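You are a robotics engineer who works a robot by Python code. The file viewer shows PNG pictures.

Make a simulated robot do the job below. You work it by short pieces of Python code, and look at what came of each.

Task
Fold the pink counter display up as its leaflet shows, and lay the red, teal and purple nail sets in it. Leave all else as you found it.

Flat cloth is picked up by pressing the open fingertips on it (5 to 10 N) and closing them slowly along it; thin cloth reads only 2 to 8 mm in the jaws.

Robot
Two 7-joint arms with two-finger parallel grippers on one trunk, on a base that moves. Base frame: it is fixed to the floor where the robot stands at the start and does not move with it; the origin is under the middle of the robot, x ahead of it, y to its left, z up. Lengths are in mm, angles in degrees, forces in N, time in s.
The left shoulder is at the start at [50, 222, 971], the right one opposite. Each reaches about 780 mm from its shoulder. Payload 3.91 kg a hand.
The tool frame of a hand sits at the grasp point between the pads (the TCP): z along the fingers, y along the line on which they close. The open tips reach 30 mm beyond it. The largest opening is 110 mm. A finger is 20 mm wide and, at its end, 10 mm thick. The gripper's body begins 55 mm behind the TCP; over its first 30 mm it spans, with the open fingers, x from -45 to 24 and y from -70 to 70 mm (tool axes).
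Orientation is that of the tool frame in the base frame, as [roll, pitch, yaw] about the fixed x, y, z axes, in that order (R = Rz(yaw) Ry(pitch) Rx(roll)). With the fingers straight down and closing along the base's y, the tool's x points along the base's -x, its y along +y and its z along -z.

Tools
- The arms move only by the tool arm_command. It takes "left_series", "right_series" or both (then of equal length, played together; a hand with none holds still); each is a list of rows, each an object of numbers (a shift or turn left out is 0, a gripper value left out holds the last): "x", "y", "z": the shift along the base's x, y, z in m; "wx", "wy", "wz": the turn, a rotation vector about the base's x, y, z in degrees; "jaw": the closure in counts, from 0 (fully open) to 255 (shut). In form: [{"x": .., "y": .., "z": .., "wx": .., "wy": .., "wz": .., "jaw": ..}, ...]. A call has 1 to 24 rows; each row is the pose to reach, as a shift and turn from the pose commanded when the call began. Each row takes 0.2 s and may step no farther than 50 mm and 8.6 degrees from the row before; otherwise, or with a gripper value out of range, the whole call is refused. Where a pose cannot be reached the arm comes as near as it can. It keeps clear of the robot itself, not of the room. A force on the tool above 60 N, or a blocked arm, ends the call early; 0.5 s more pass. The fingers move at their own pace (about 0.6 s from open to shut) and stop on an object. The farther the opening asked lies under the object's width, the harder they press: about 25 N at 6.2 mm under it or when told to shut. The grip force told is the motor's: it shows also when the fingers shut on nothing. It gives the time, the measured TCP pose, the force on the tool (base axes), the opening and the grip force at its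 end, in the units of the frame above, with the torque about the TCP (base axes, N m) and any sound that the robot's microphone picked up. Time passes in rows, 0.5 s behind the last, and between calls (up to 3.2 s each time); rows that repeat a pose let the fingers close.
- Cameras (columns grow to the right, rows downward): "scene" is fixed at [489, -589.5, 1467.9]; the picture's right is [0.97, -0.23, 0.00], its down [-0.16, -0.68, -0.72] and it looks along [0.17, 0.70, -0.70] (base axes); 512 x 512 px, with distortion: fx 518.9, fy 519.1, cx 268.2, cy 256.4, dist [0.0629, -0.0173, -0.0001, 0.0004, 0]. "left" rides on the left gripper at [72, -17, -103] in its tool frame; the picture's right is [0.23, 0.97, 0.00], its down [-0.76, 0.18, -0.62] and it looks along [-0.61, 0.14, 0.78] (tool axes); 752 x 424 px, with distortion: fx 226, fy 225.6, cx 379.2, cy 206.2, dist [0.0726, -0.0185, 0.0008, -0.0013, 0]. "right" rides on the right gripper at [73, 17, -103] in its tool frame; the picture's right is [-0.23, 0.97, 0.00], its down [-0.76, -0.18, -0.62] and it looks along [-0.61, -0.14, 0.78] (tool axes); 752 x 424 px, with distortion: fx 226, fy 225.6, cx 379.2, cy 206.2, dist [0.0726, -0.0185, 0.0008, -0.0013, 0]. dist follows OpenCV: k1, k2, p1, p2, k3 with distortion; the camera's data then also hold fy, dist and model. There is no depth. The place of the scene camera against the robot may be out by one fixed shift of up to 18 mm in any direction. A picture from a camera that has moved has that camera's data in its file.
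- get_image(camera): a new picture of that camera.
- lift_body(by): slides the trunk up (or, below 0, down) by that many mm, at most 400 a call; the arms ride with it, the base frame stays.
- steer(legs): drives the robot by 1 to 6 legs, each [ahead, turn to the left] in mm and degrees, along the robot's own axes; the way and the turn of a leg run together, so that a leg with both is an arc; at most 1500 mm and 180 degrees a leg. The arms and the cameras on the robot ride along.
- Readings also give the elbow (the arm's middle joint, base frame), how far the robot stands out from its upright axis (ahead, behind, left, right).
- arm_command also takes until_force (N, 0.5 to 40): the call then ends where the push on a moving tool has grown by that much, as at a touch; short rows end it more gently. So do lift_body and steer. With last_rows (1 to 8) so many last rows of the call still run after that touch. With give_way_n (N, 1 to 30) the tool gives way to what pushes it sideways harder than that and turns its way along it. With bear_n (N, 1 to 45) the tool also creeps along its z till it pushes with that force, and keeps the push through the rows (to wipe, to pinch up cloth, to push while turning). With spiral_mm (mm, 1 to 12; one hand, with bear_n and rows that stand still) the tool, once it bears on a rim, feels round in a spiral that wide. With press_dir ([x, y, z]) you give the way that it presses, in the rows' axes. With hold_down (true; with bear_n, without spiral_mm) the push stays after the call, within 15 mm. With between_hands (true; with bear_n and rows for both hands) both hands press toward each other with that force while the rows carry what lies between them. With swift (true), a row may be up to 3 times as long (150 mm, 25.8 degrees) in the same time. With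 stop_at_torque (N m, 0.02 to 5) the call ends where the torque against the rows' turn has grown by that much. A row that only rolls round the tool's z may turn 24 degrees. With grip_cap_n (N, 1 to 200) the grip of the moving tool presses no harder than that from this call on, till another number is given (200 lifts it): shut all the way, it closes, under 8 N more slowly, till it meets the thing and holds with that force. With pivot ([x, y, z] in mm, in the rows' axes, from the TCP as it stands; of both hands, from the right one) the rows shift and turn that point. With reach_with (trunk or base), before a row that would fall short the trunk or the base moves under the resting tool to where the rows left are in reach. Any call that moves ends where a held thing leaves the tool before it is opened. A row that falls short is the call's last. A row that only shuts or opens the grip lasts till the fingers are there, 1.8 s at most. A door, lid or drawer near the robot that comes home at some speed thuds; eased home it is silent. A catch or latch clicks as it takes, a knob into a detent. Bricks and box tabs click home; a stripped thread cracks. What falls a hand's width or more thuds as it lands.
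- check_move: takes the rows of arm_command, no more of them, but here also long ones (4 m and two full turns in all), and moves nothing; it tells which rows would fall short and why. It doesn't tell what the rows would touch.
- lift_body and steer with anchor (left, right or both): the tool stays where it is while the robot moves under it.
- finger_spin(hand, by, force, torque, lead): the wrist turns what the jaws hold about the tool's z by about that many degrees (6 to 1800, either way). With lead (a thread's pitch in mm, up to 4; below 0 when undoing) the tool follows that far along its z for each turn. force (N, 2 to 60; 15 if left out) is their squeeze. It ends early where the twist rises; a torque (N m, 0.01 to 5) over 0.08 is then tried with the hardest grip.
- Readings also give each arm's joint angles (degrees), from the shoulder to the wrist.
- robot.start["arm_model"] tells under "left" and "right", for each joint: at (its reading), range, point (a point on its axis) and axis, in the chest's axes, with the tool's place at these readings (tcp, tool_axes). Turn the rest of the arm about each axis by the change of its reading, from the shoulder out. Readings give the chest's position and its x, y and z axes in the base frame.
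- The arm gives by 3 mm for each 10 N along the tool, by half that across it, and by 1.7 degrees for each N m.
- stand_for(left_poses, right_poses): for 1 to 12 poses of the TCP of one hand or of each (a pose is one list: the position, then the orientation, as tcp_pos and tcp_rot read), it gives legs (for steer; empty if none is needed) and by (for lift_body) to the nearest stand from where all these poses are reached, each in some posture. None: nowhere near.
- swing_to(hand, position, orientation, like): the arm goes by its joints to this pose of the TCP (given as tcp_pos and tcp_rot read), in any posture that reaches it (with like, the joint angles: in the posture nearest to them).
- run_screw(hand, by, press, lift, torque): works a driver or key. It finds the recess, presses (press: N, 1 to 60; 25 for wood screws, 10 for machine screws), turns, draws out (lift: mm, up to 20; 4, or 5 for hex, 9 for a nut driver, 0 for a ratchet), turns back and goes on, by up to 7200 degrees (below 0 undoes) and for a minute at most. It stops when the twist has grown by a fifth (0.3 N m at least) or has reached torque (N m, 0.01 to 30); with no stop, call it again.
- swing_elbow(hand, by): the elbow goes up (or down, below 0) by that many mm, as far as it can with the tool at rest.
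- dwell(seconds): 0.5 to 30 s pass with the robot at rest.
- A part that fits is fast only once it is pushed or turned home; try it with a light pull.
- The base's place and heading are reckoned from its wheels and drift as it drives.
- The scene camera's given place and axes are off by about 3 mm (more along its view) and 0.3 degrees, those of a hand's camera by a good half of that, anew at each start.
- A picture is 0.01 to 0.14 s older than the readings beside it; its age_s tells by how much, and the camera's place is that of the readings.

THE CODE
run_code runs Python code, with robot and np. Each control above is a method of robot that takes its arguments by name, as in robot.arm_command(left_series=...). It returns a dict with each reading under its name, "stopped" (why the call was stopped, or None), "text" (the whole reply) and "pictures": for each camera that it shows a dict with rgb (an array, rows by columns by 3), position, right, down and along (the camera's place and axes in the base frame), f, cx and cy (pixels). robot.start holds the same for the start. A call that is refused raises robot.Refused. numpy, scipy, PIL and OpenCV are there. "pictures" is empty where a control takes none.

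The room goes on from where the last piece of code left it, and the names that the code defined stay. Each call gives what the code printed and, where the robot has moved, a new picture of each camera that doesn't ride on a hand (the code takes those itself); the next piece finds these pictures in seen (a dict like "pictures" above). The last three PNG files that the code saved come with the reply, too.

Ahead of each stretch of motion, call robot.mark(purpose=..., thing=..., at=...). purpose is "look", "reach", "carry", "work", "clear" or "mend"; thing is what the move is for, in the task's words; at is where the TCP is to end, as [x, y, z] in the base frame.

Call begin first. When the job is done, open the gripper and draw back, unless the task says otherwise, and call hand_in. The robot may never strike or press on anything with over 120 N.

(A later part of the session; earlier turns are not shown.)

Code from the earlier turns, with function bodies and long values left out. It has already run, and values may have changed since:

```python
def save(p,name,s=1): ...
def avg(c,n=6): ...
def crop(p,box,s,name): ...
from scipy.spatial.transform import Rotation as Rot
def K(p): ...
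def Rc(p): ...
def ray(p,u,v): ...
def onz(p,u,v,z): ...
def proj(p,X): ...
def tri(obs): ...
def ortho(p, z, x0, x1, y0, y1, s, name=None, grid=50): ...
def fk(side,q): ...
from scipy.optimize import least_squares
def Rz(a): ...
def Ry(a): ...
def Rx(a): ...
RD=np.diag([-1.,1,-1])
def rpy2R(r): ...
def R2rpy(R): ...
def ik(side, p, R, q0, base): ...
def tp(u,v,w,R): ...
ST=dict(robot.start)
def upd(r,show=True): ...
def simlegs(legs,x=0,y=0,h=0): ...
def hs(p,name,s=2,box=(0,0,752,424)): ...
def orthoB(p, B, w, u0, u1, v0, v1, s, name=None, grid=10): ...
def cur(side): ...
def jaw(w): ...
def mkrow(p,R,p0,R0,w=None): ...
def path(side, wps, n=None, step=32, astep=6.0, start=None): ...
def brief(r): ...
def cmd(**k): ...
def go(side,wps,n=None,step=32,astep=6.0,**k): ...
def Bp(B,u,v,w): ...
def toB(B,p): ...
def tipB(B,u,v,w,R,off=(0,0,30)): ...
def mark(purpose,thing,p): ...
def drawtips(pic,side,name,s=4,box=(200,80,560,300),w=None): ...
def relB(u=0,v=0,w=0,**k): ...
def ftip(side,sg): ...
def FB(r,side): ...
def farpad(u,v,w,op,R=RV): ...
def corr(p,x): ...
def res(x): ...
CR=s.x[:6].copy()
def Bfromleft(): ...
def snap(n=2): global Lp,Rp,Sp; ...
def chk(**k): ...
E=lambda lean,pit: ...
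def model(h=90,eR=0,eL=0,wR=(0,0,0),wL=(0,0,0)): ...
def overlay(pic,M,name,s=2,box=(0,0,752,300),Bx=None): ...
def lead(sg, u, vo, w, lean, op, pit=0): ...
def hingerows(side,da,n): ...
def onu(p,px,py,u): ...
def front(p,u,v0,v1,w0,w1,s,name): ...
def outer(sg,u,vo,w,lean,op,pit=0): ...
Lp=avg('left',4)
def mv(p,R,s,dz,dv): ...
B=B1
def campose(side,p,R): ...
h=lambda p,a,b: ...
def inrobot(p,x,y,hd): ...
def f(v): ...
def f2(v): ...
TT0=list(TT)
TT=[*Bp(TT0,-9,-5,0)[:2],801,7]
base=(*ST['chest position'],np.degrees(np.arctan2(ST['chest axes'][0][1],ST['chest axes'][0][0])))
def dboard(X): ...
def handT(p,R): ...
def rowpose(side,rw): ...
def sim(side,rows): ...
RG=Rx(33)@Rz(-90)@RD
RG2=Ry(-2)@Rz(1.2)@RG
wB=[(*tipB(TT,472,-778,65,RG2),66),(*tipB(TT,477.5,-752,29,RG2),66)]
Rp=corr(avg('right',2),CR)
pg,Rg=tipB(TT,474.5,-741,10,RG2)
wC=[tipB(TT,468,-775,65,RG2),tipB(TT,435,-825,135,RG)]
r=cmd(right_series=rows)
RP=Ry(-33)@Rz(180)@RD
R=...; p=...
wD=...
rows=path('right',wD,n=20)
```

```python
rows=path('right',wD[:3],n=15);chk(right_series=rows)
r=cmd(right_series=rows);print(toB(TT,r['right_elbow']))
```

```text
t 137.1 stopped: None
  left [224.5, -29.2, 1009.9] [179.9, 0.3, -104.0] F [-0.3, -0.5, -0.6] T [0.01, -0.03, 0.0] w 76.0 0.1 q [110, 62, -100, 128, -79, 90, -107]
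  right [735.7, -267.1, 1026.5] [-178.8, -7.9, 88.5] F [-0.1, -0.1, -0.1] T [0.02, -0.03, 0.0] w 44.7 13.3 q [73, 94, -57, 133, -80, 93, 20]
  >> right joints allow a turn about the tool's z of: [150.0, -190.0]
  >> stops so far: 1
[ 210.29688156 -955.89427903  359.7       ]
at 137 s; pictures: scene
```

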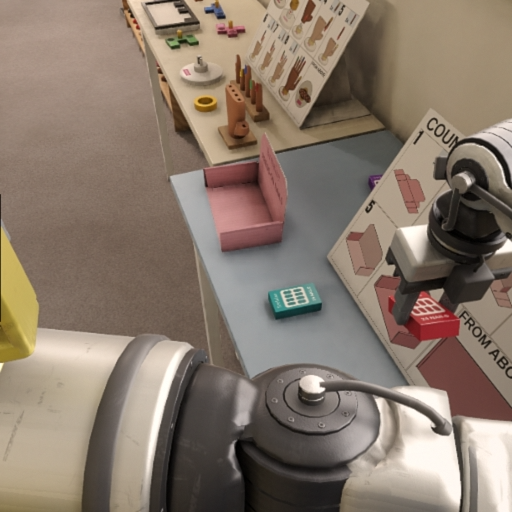

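```python
Q=Rz(base[3]); pt=np.array([base[0],base[1],0])+Q@[320,0,1000]; Rt=Q@Rz(-20)@Ry(-22)@Rz(180)@RD
q1,e,m,el=ik('right',pt,Rt,np.array([108,20,-100,115,-85,95,125.]),base);print(q1.round(),e,m)
q0=np.array(ST['right_joint angles']); cl=[]
for s in np.linspace(0,1,9):
    p,R,_=fk('right',q0+(q1-q0)*s);p=Q@p+base[:3];R=Q@R;cl.append(dboard(handT(p,R)).min());print(toB(TT,p).round(),round(cl[-1]))
x0,y0,h0=ST['robot x, y, heading']
def mk(v): return [[150,float(v[0])],[float(v[1]),0],[150,float(20-h0-v[0])]]
s=least_squares(lambda v:np.array(simlegs(mk(v),x0,y0,h0)[:2])-[300,55],[35,200]);legs=mk(s.x.round(1));print(legs,simlegs(legs[:2],x0,y0,h0))
assert min(cl)>60
r=upd(robot.swing_to(hand='right',position=[float(a) for a in pt],orientation=[float(a) for a in R2rpy(Rt)],like=[float(a) for a in q1]),False);brief(r)
assert r['stopped'] is None and r['right_grip_width']>40
r=upd(robot.steer(legs=legs),False);brief(r);print(r['robot x, y, heading'])
snap(3)
```

```text
[ 119.    6. -105.  122.  -87.   80.  132.] 0.0018360581170737218 22.44203292130193
[ 172. -650.  226.] 89
[ 140. -601.  223.] 115
[ 101. -559.  225.] 150
[  58. -525.  228.] 189
[  12. -500.  230.] 230
[ -31. -485.  229.] 267
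[ -69. -476.  223.] 297
[ -99. -472.  213.] 319
[-119. -470.  199.] 331
[[150, 39.2], [223.8, 0], [150, -88.2]] (np.float64(240.69321857304215), np.float64(-67.04835207580676), 108.19999999999959)
t 140.4 stopped: None
  left [224.4, -29.1, 1009.8] [179.9, 0.3, -104.0] F [0.0, -0.3, 0.7] T [0.0, 0.01, -0.01] w 76.0 0.1 q [111, 62, -101, 128, -78, 90, -107]
  right [424.5, -125.4, 1000.2] [-179.9, -21.9, 48.6] F [-0.5, 0.2, -1.0] T [0.0, 0.01, 0.0] w 44.7 13.5 q [119, 6, -105, 122, -87, 80, 132]
  >> stops so far: 1
t 142.7 stopped: stopped in leg 1: the robot was blocked (the scanner: something stands in the base's way); the commanded pose is now the measured one
  left [221.3, -29.3, 1009.4] [179.8, 0.3, -103.1] F [-0.5, -0.2, -0.2] T [0.02, -0.05, 0.01] w 76.0 0.0 q [111, 62, -101, 128, -78, 90, -107]
  right [421.7, -121.3, 1000.7] [-179.7, -21.8, 49.6] F [0.3, -0.4, 0.7] T [-0.01, -0.01, 0.0] w 44.7 13.4 q [119, 6, -105, 122, -87, 80, 132]
  >> stops so far: 2
  >> stopped in leg 1: the robot was blocked (the scanner: something stands in the base's way); the commanded pose is now the measured one
[311.3, -419.4, 69.8]
at 143 s; pictures: scene, a.png, b.png
```

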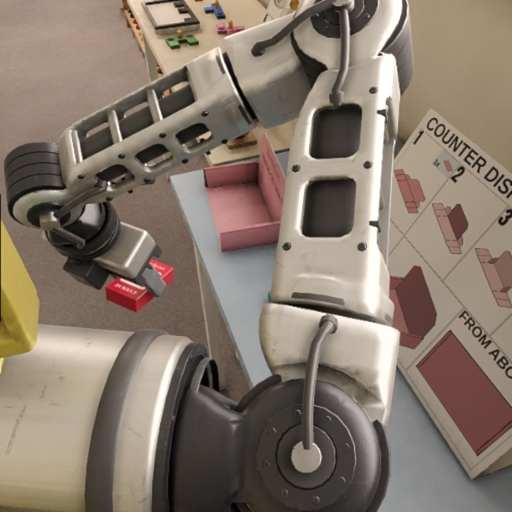

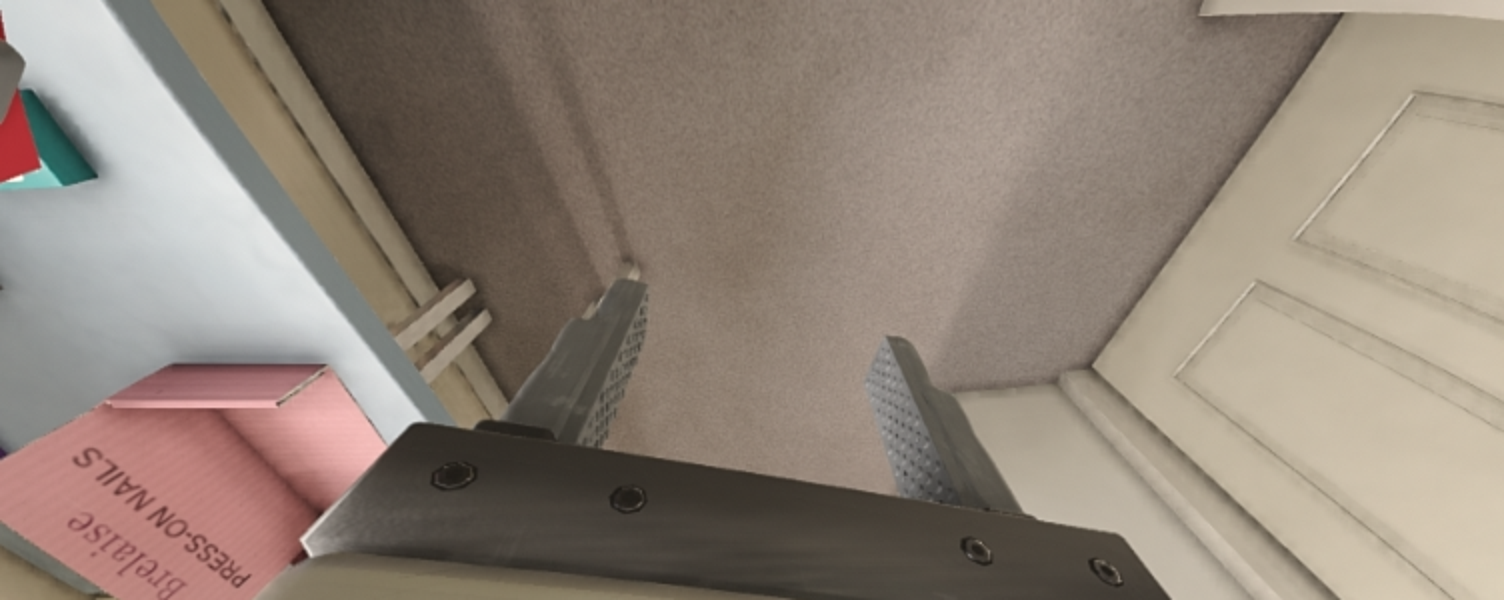

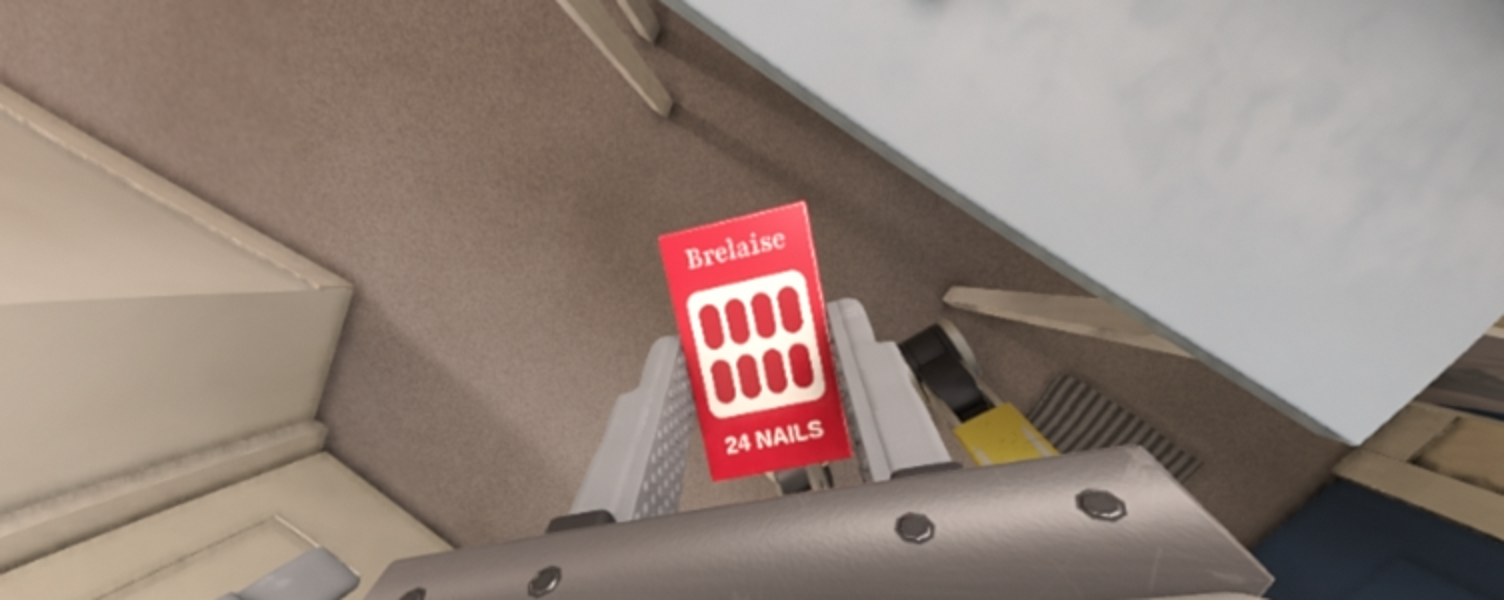

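```python
x0,y0,h0=ST['robot x, y, heading']
def mk(v): return [[0,float(v[0])],[float(v[1]),0],[170,float(20-h0-v[0])]]
s=least_squares(lambda v:np.array(simlegs(mk(v),x0,y0,h0)[:2])-[295,55],[35,300]);legs=mk(s.x.round(1));print(legs,simlegs(legs[:2],x0,y0,h0))
r=upd(robot.steer(legs=legs),False);brief(r);print(r['robot x, y, heading'])
snap(3)
ortho(Rp,803,480,760,-120,400,2.6,'c.png');
```

```text
[[0, 34.9], [348.5, 0], [170, -84.69999999999999]] (np.float64(222.86535631220096), np.float64(-82.30718815760648), 104.69999999999895)
t 150.4 stopped: None
  left [537.7, 379.8, 1009.6] [179.9, 0.3, -152.7] F [0.2, 0.7, 0.4] T [-0.01, 0.02, -0.03] w 76.0 0.2 q [111, 62, -101, 128, -78, 90, -107]
  right [597.0, 167.6, 999.6] [-179.8, -21.9, 0.1] F [-0.3, -0.2, -0.7] T [-0.02, -0.02, -0.02] w 44.7 13.1 q [119, 6, -105, 122, -87, 80, 132]
  >> stops so far: 2
[298.0, 56.3, 20.5]
at 150 s; pictures: scene, a.png, b.png, c.png
```

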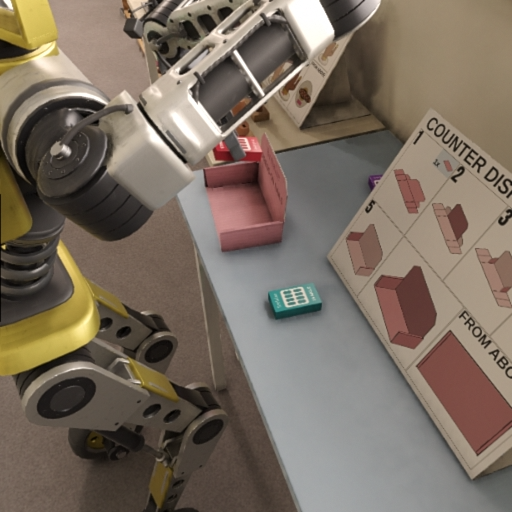

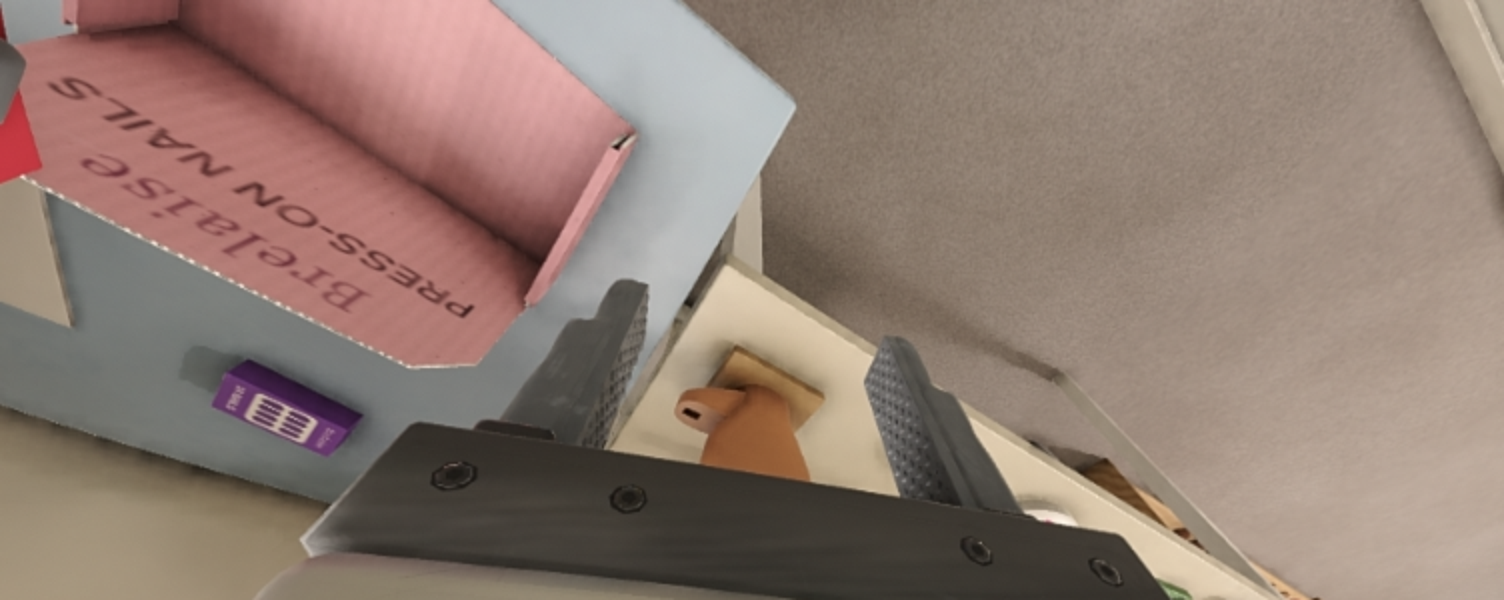

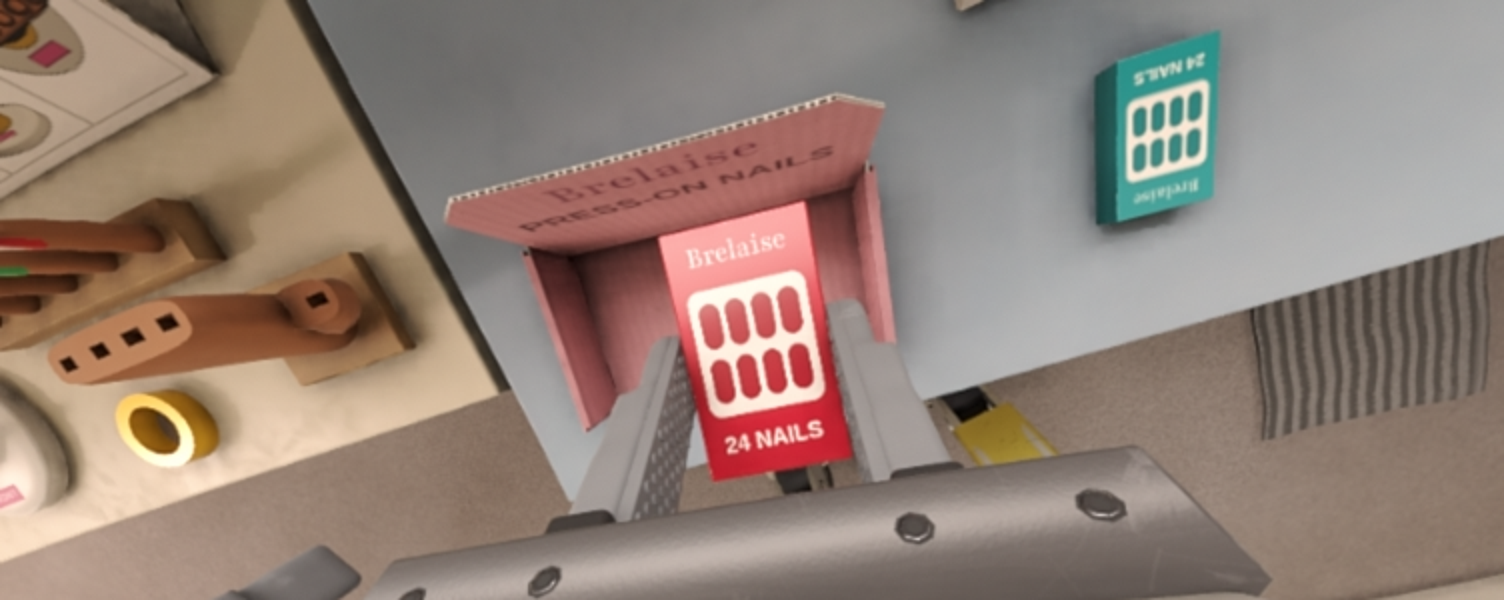

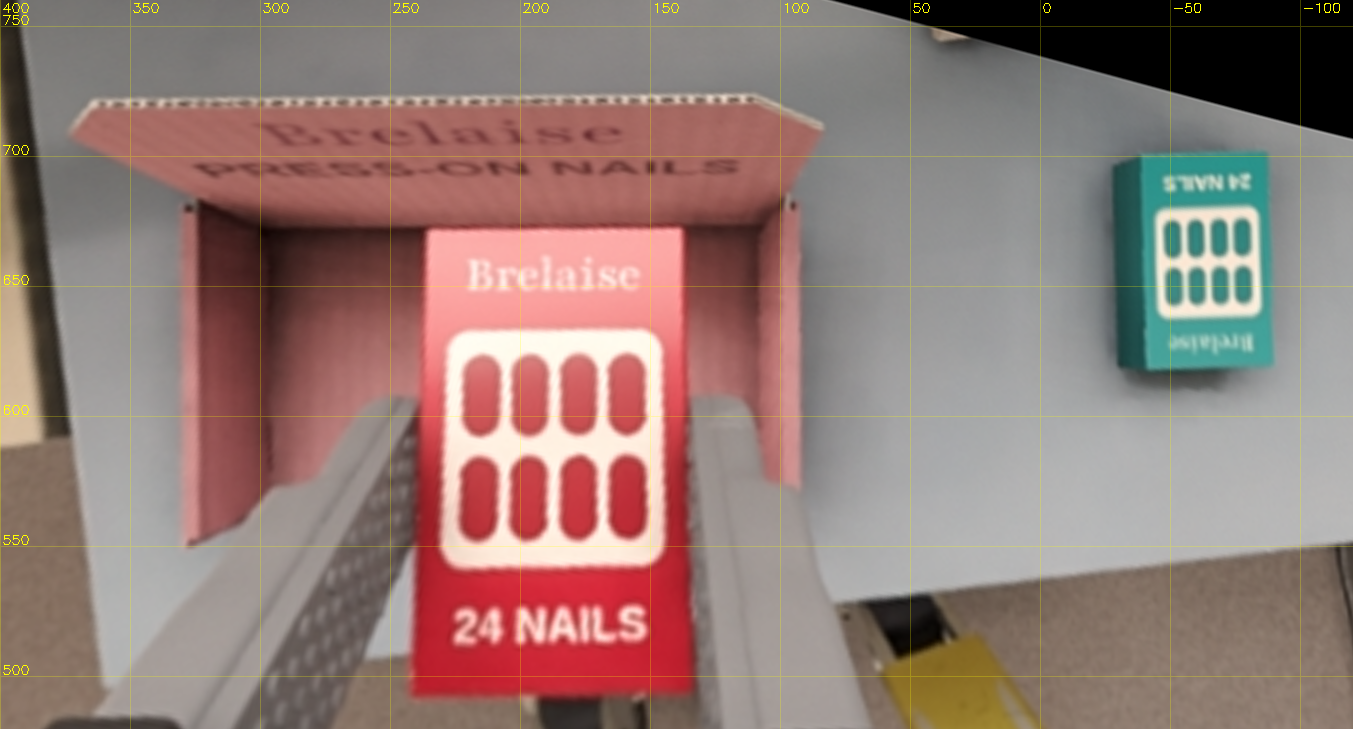

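```python
base=(*ST['chest position'],np.degrees(np.arctan2(ST['chest axes'][0][1],ST['chest axes'][0][0])))
Rt_=Rp;Lt_=Lp
B=[616.5,202.8,801,0.4]
w=[tipB(B,-14,40,75,RP),tipB(B,-4,51.5,20,RP)]
rows=path('right',w,n=9); pl,Rl=cur('left'); rl=path('left',[(np.array([450,440,1020.]),Rl)],n=6); rl+=[rl[-1]]*3
chk(right_series=rows,left_series=rl)
mark('carry','red nail set',tipB(B,-4,51.5,11.5,RP)[0])
r=cmd(right_series=rows,left_series=rl)
p,R=cur('right');print(toB(B,p+30*R[:,2]))
snap(); orthoB(Rp,B,2,-80,80,-120,140,5,'c.png');
```

```text
t 152.6 stopped: None
  left [448.1, 441.2, 1019.9] [179.9, 0.3, -152.7] F [-0.2, 0.6, 0.5] T [-0.05, -0.01, 0.03] w 76.0 0.1 q [114, 87, -98, 138, -78, 100, -121]
  right [594.7, 254.3, 846.1] [-179.9, -32.7, 0.3] F [-0.1, -1.0, 0.5] T [-0.03, 0.02, 0.0] w 44.7 13.1 q [91, -15, -117, 97, -116, 86, 139]
  >> left joints allow a turn about the tool's z of: [50.0, -290.0]
  >> right joints allow a turn about the tool's z of: [60.0, -310.0]
  >> stops so far: 2
[-5.23268221 51.67500937 19.85471499]
at 153 s; pictures: scene, a.png, b.png, c.png
```

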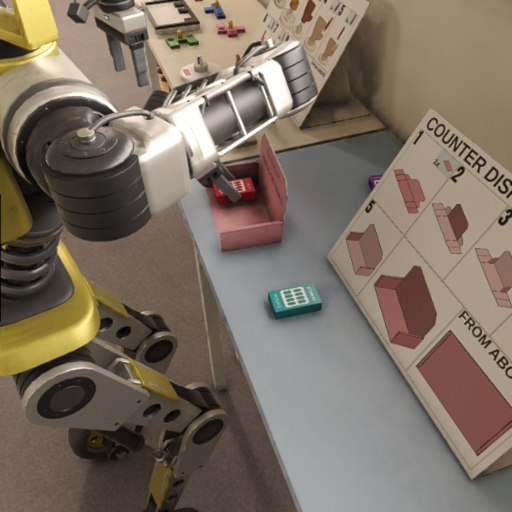

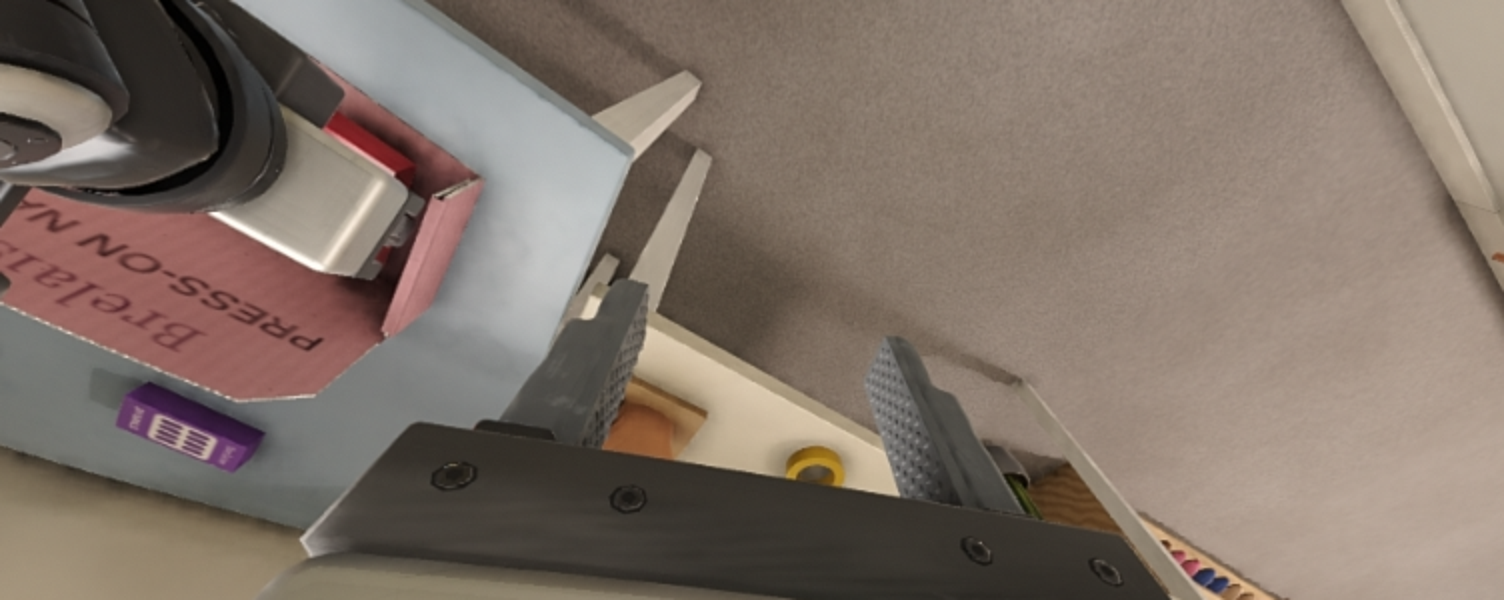

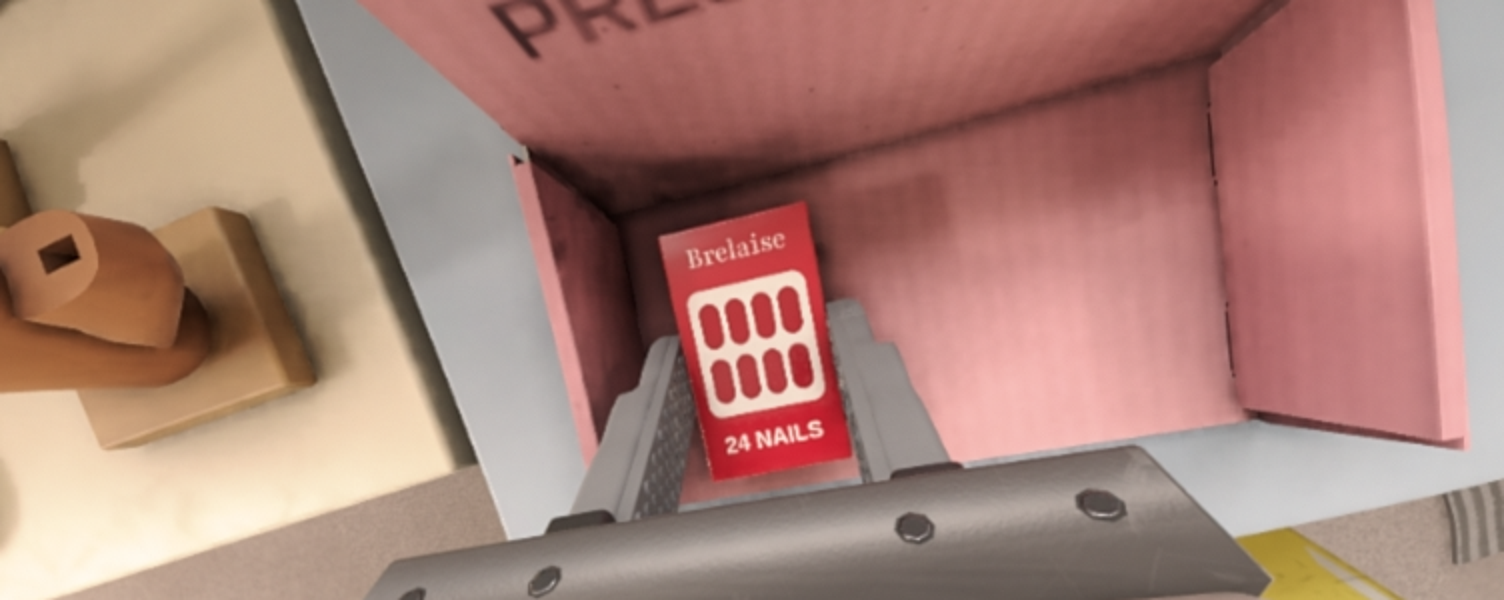

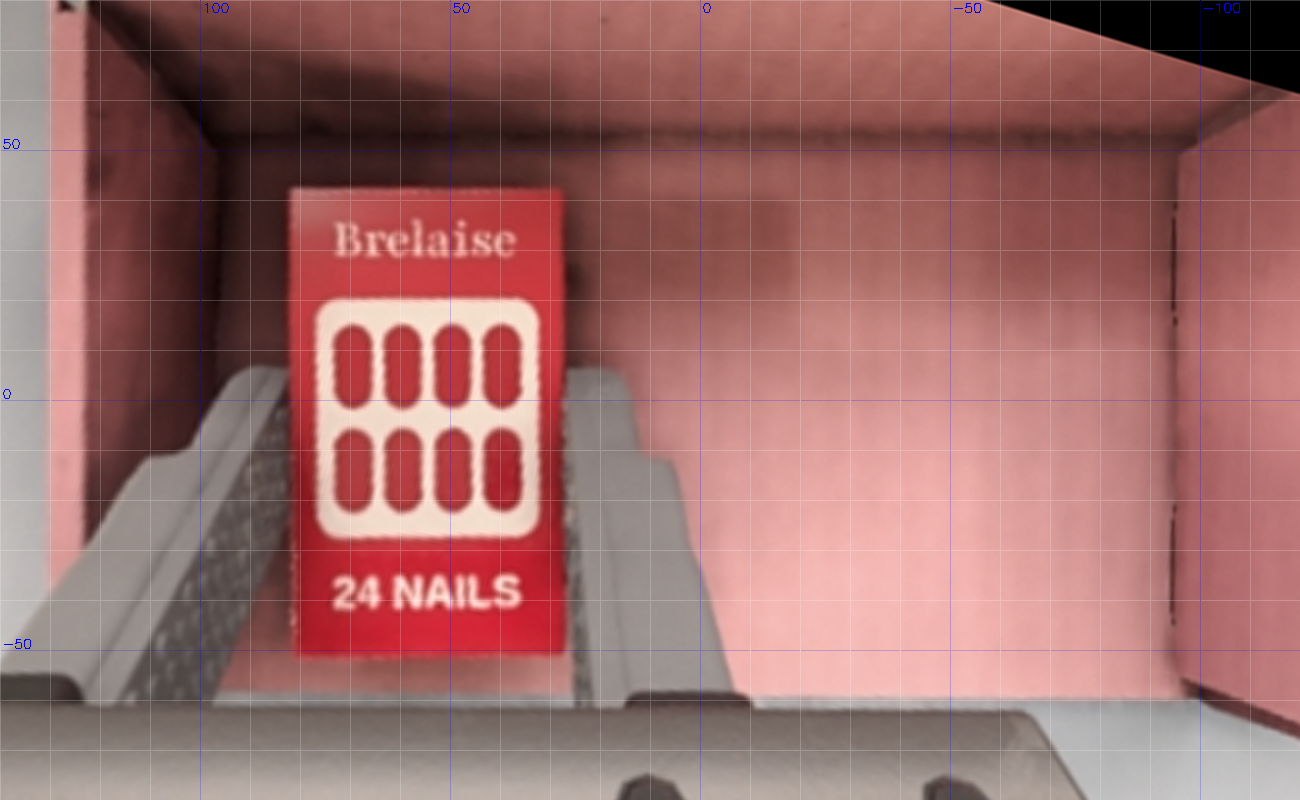

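```python
import inspect
print(cur('right'))
print(B)
snap(3)
```

```text
(array([594.7, 254.3, 846.1]), array([[ 0.84149925,  0.00617884,  0.54022295],
       [ 0.00440612, -0.99997983,  0.00457398],
       [ 0.54024032, -0.00146871, -0.8415095 ]]))
[616.5, 202.8, 801, 0.4]
at 153 s; pictures: a.png, b.png
```

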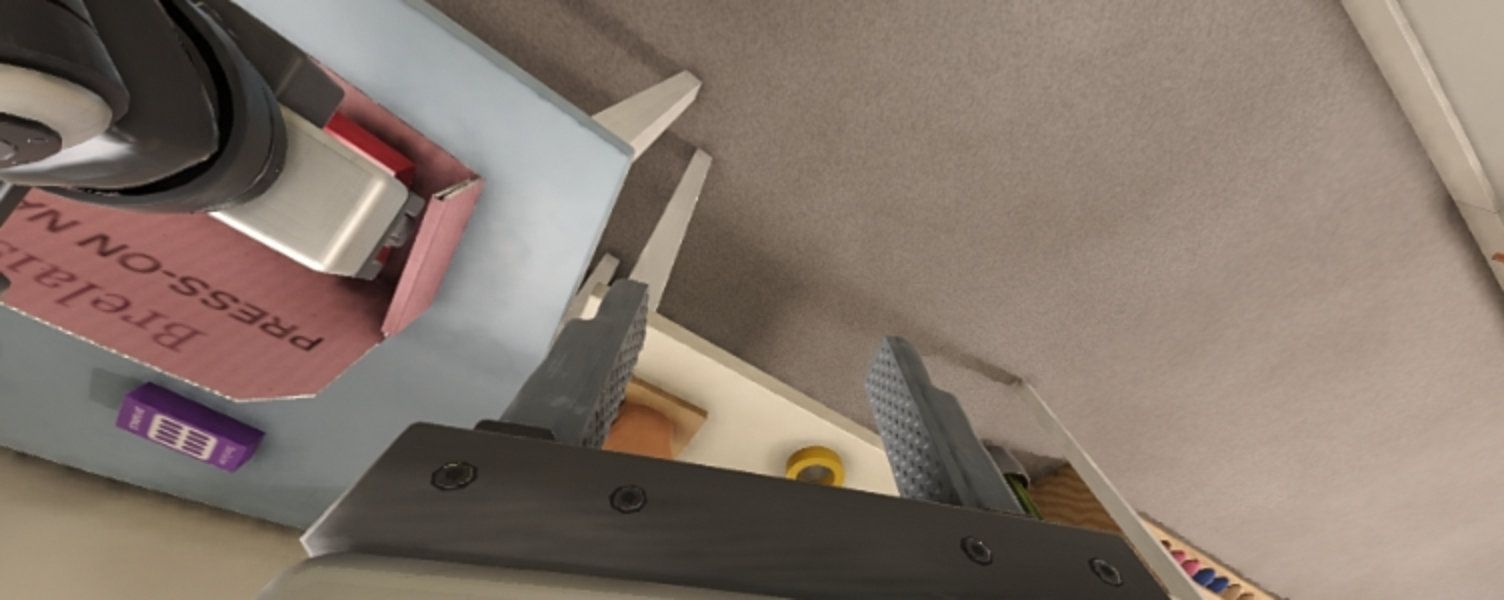

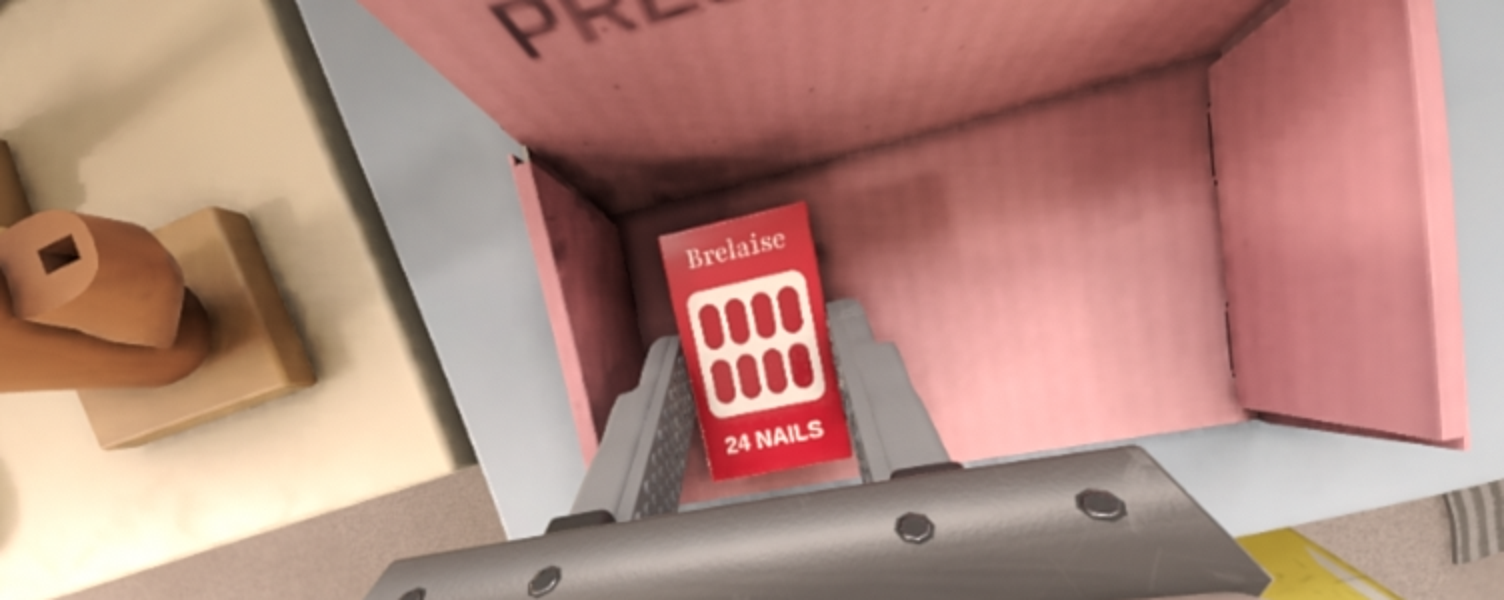

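```python
p,R=cur('right')
mark('carry','red nail set',p+[0,0,-8.6])
rows=[relB(0,0,-w) for w in (3.5,6.5,8.2,9.2,9.8)]
r=cmd(right_series=rows,until_force=2.5)
print(ftip('right',1),ftip('right',-1))
snap(2)
```

```text
t 154.1 stopped: stopped in row 5 (right hand): the force on the tool changed by as much as was asked; the commanded pose now lies on the row's line, as far along as the tool got
  left [448.2, 441.0, 1020.1] [179.9, 0.3, -152.7] F [-0.1, 0.1, 0.2] T [-0.04, 0.02, -0.01] w 76.0 0.0 q [114, 87, -98, 138, -78, 99, -121]
  right [595.6, 254.9, 837.7] [180.0, -32.7, 0.3] F [-0.5, 0.2, 0.3] T [0.0, -0.02, -0.03] w 44.7 13.4 q [86, -14, -116, 96, -120, 89, 138]
  >> right joints allow a turn about the tool's z of: [60.0, -310.0]
  >> stops so far: 2
  >> stopped in row 5 (right hand): the force on the tool changed by as much as was asked; the commanded pose now lies on the row's line, as far along as the tool got
[-4.4 29.9 11.5] [-4.3 74.6 11.5]
at 154 s; pictures: scene, a.png, b.png
```

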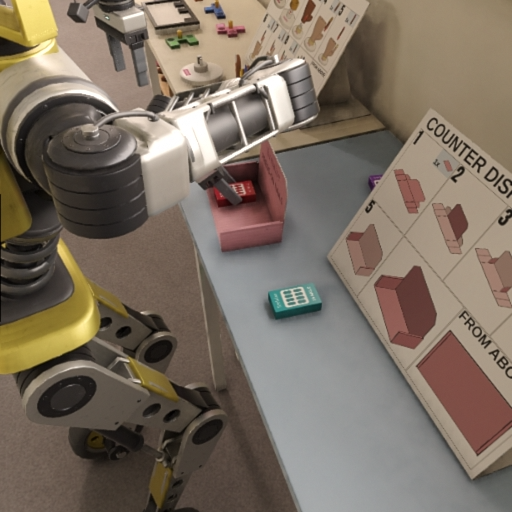

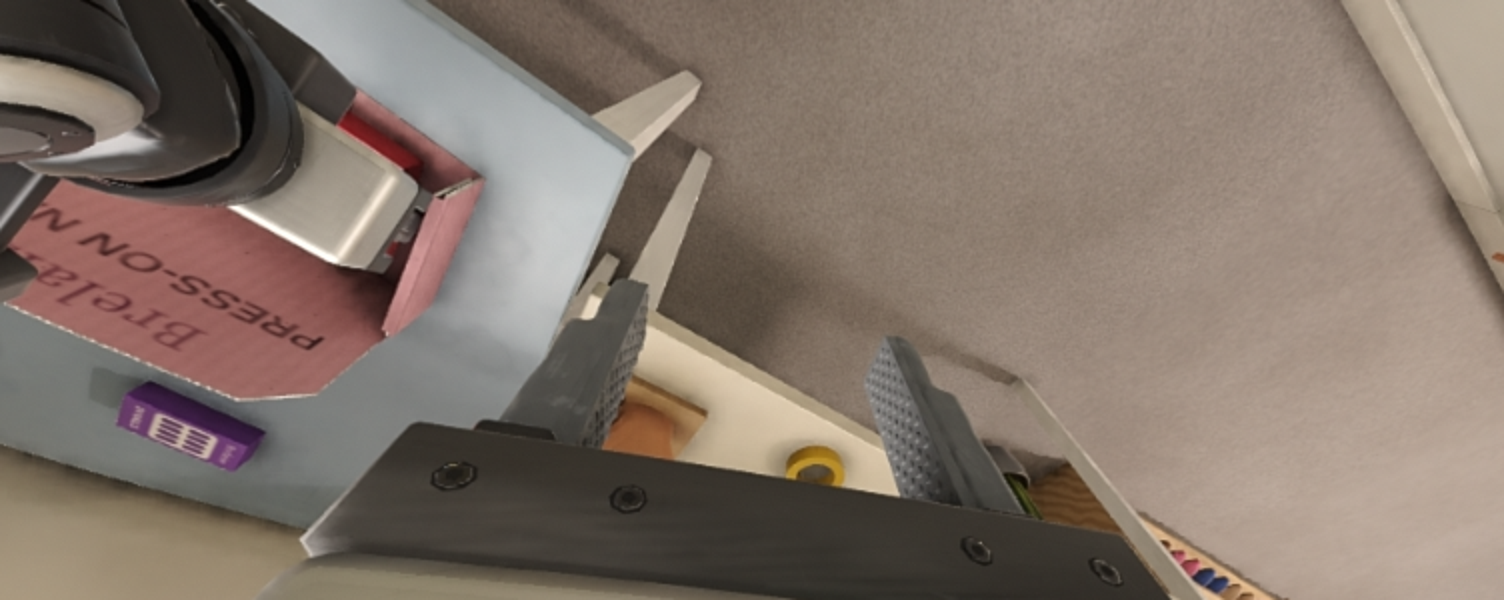

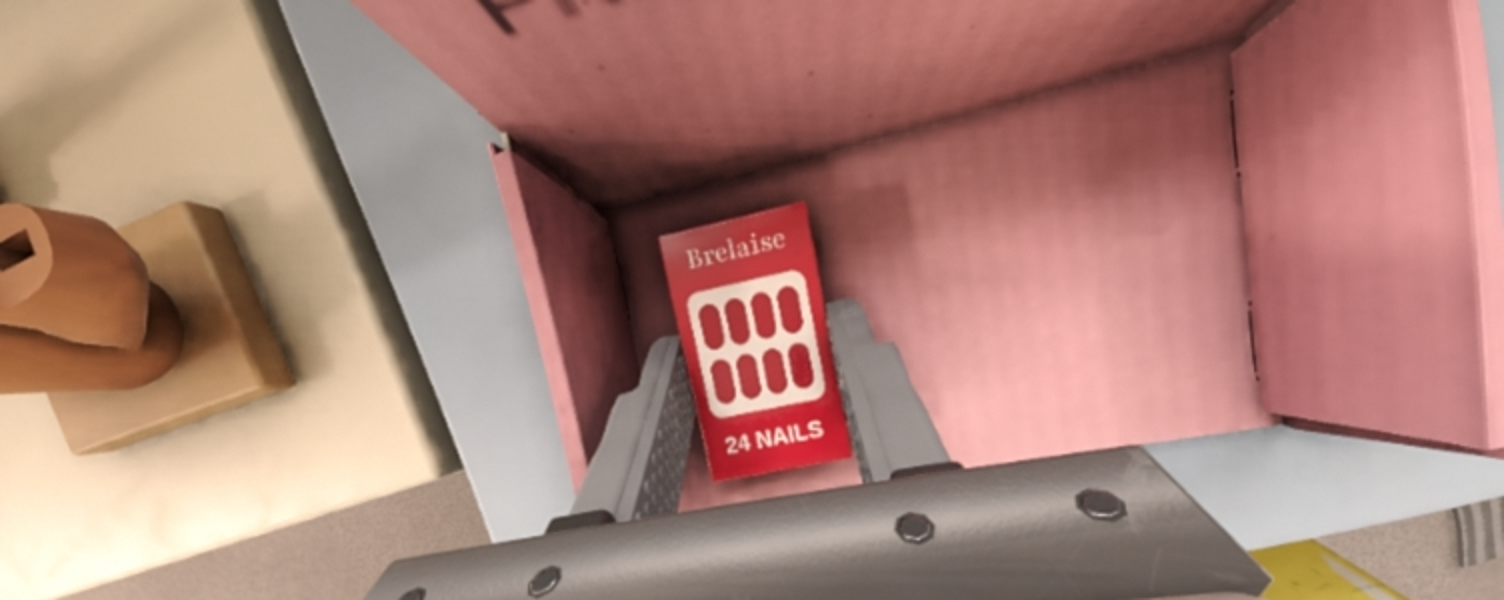

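```python
print(np.round(Rot.from_matrix(RP).as_euler('xyz',degrees=True),1))
def RPp(a): return Ry(-a)@Rz(180)@RD
w1=tipB(B,-22,51,50,RPp(33)); w2=tipB(B,-32,-20,74,RPp(26)); w3=tipB(B,-15,-135,72,RPp(12))
pT=np.array([660,-51,880.]); RT=Rz(181)@RD
mark('clear','red nail set',w1[0])
r=cmd(right_series=[dict(jaw=jaw(51))])
print(ftip('right',1),ftip('right',-1))
rows=path('right',[(*w1,51),(*w2,56),(*w3,68),(pT,RT,70)])
print(len(rows)); print(robot.check_move(right_series=rows)['text'])
```

```text
[180. -33.  -0.]
t 155.3 stopped: None
  left [448.3, 441.0, 1020.2] [179.9, 0.3, -152.7] F [0.4, 0.1, 0.1] T [0.01, 0.0, -0.01] w 76.0 0.0 q [114, 87, -98, 138, -78, 99, -121]
  right [594.1, 253.3, 837.5] [180.0, -32.7, 0.3] F [0.1, -0.1, -1.2] T [-0.01, 0.01, 0.01] w 50.9 0.2 q [86, -14, -116, 96, -120, 89, 138]
  >> left_mean force: [0.04, -0.18, -0.19]
  >> right_mean force: [-0.26, -0.21, 0.03]
  >> right joints allow a turn about the tool's z of: [60.0, -310.0]
  >> stops so far: 2
[-5.9 25.2 11.3] [-5.8 76.1 11.3]
14
every row is in reach
at 155 s; pictures: scene
```

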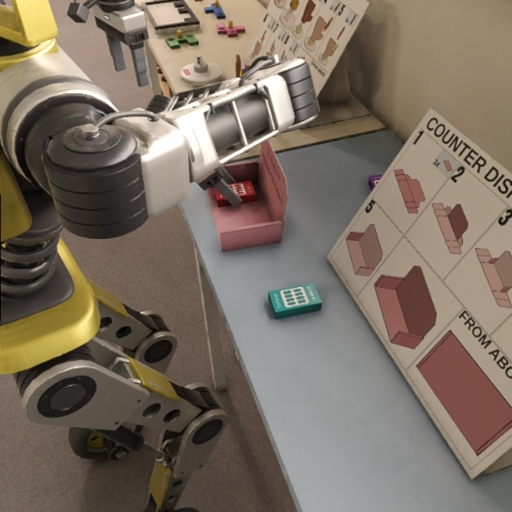

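```python
def showrows(side,rows):
    p0,R0=cur(side)
    for q in rows:
        p=p0+1000*np.array([q.get('x',0),q.get('y',0),q.get('z',0)]); R=Rot.from_rotvec([q.get('wx',0),q.get('wy',0),q.get('wz',0)],degrees=True).as_matrix()@R0
        print(p.round(0),'tipB',toB(B,p+R@[0,0,30]).round(1),'rpy',Rot.from_matrix(R).as_euler('xyz',degrees=True).round(0),'w',round(110*(1-q['jaw']/255),1) if 'jaw' in q else None)
showrows('right',rows)
p0,R0=cur('right')
ok=True
for q in rows:
    p=p0+1000*np.array([q['x'],q['y'],q['z']]); R=Rot.from_rotvec([q['wx'],q['wy'],q['wz']],degrees=True).as_matrix()@R0
    t=toB(B,p+R@[0,0,30])
    if t[2]<34 and abs(t[1]-51)>2: ok=False
    if -150<t[1]<-45 and t[2]<62: ok=False
print(ok)
if ok:
    mark('reach','teal nail set',pT)
    r=cmd(right_series=rows)
    snap(3)
    ortho(Rp,820,590,730,-120,20,6,'c.png',10)
```

```text
[588. 253. 851.] tipB [-11.7  50.8  24.6] rpy [-180.  -33.    0.] w 50.9
[579. 254. 873.] tipB [-20.8  51.   46.4] rpy [-180.  -33.    0.] w 51.0
[575. 242. 888.] tipB [-25.7  39.1  61.6] rpy [180. -32.   0.] w 51.8
[572. 207. 899.] tipB [-30.    4.9  71.7] rpy [180. -29.   0.] w 54.1
[572. 175. 902.] tipB [-32.3 -27.8  73.9] rpy [-180.  -25.    0.] w 56.7
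[575. 145. 902.] tipB [-30.7 -57.4  73.3] rpy [-180.  -22.    0.] w 60.1
[582. 115. 902.] tipB [-25.9 -87.3  72.7] rpy [-180.  -18.    0.] w 63.9
[591.  86. 902.] tipB [ -19.5 -116.7   72.2] rpy [-180.  -14.    0.] w 67.0
[599.  58. 902.] tipB [ -12.4 -144.8   71.7] rpy [180. -11.   0.] w 68.3
[610.  31. 900.] tipB [  -3.1 -171.9   69. ] rpy [180.  -8.   0.] w 68.9
[624.   4. 895.] tipB [   8.7 -198.4   64.2] rpy [180.  -5.   1.] w 69.5
[639. -21. 889.] tipB [  22.6 -224.2   57.8] rpy [180.  -3.   1.] w 69.8
[653. -41. 883.] tipB [  35.1 -244.3   52. ] rpy [180.  -1.   1.] w 70.0
[660. -51. 880.] tipB [  41.7 -254.1   49. ] rpy [180.  -0.   1.] w 70.0
True
t 158.5 stopped: None
  left [448.2, 440.9, 1019.9] [179.9, 0.3, -152.7] F [-0.3, 0.0, 0.3] T [-0.04, 0.01, 0.01] w 76.0 0.0 q [114, 87, -98, 138, -78, 99, -121]
  right [659.7, -50.8, 879.2] [-179.7, -0.4, 1.1] F [-0.7, 0.5, -0.2] T [0.02, 0.01, -0.04] w 70.1 0.1 q [95, 64, -114, 134, -103, 74, 90]
  >> right joints allow a turn about the tool's z of: [80.0, -260.0]
  >> stops so far: 2
at 159 s; pictures: scene, a.png, b.png, c.png
```

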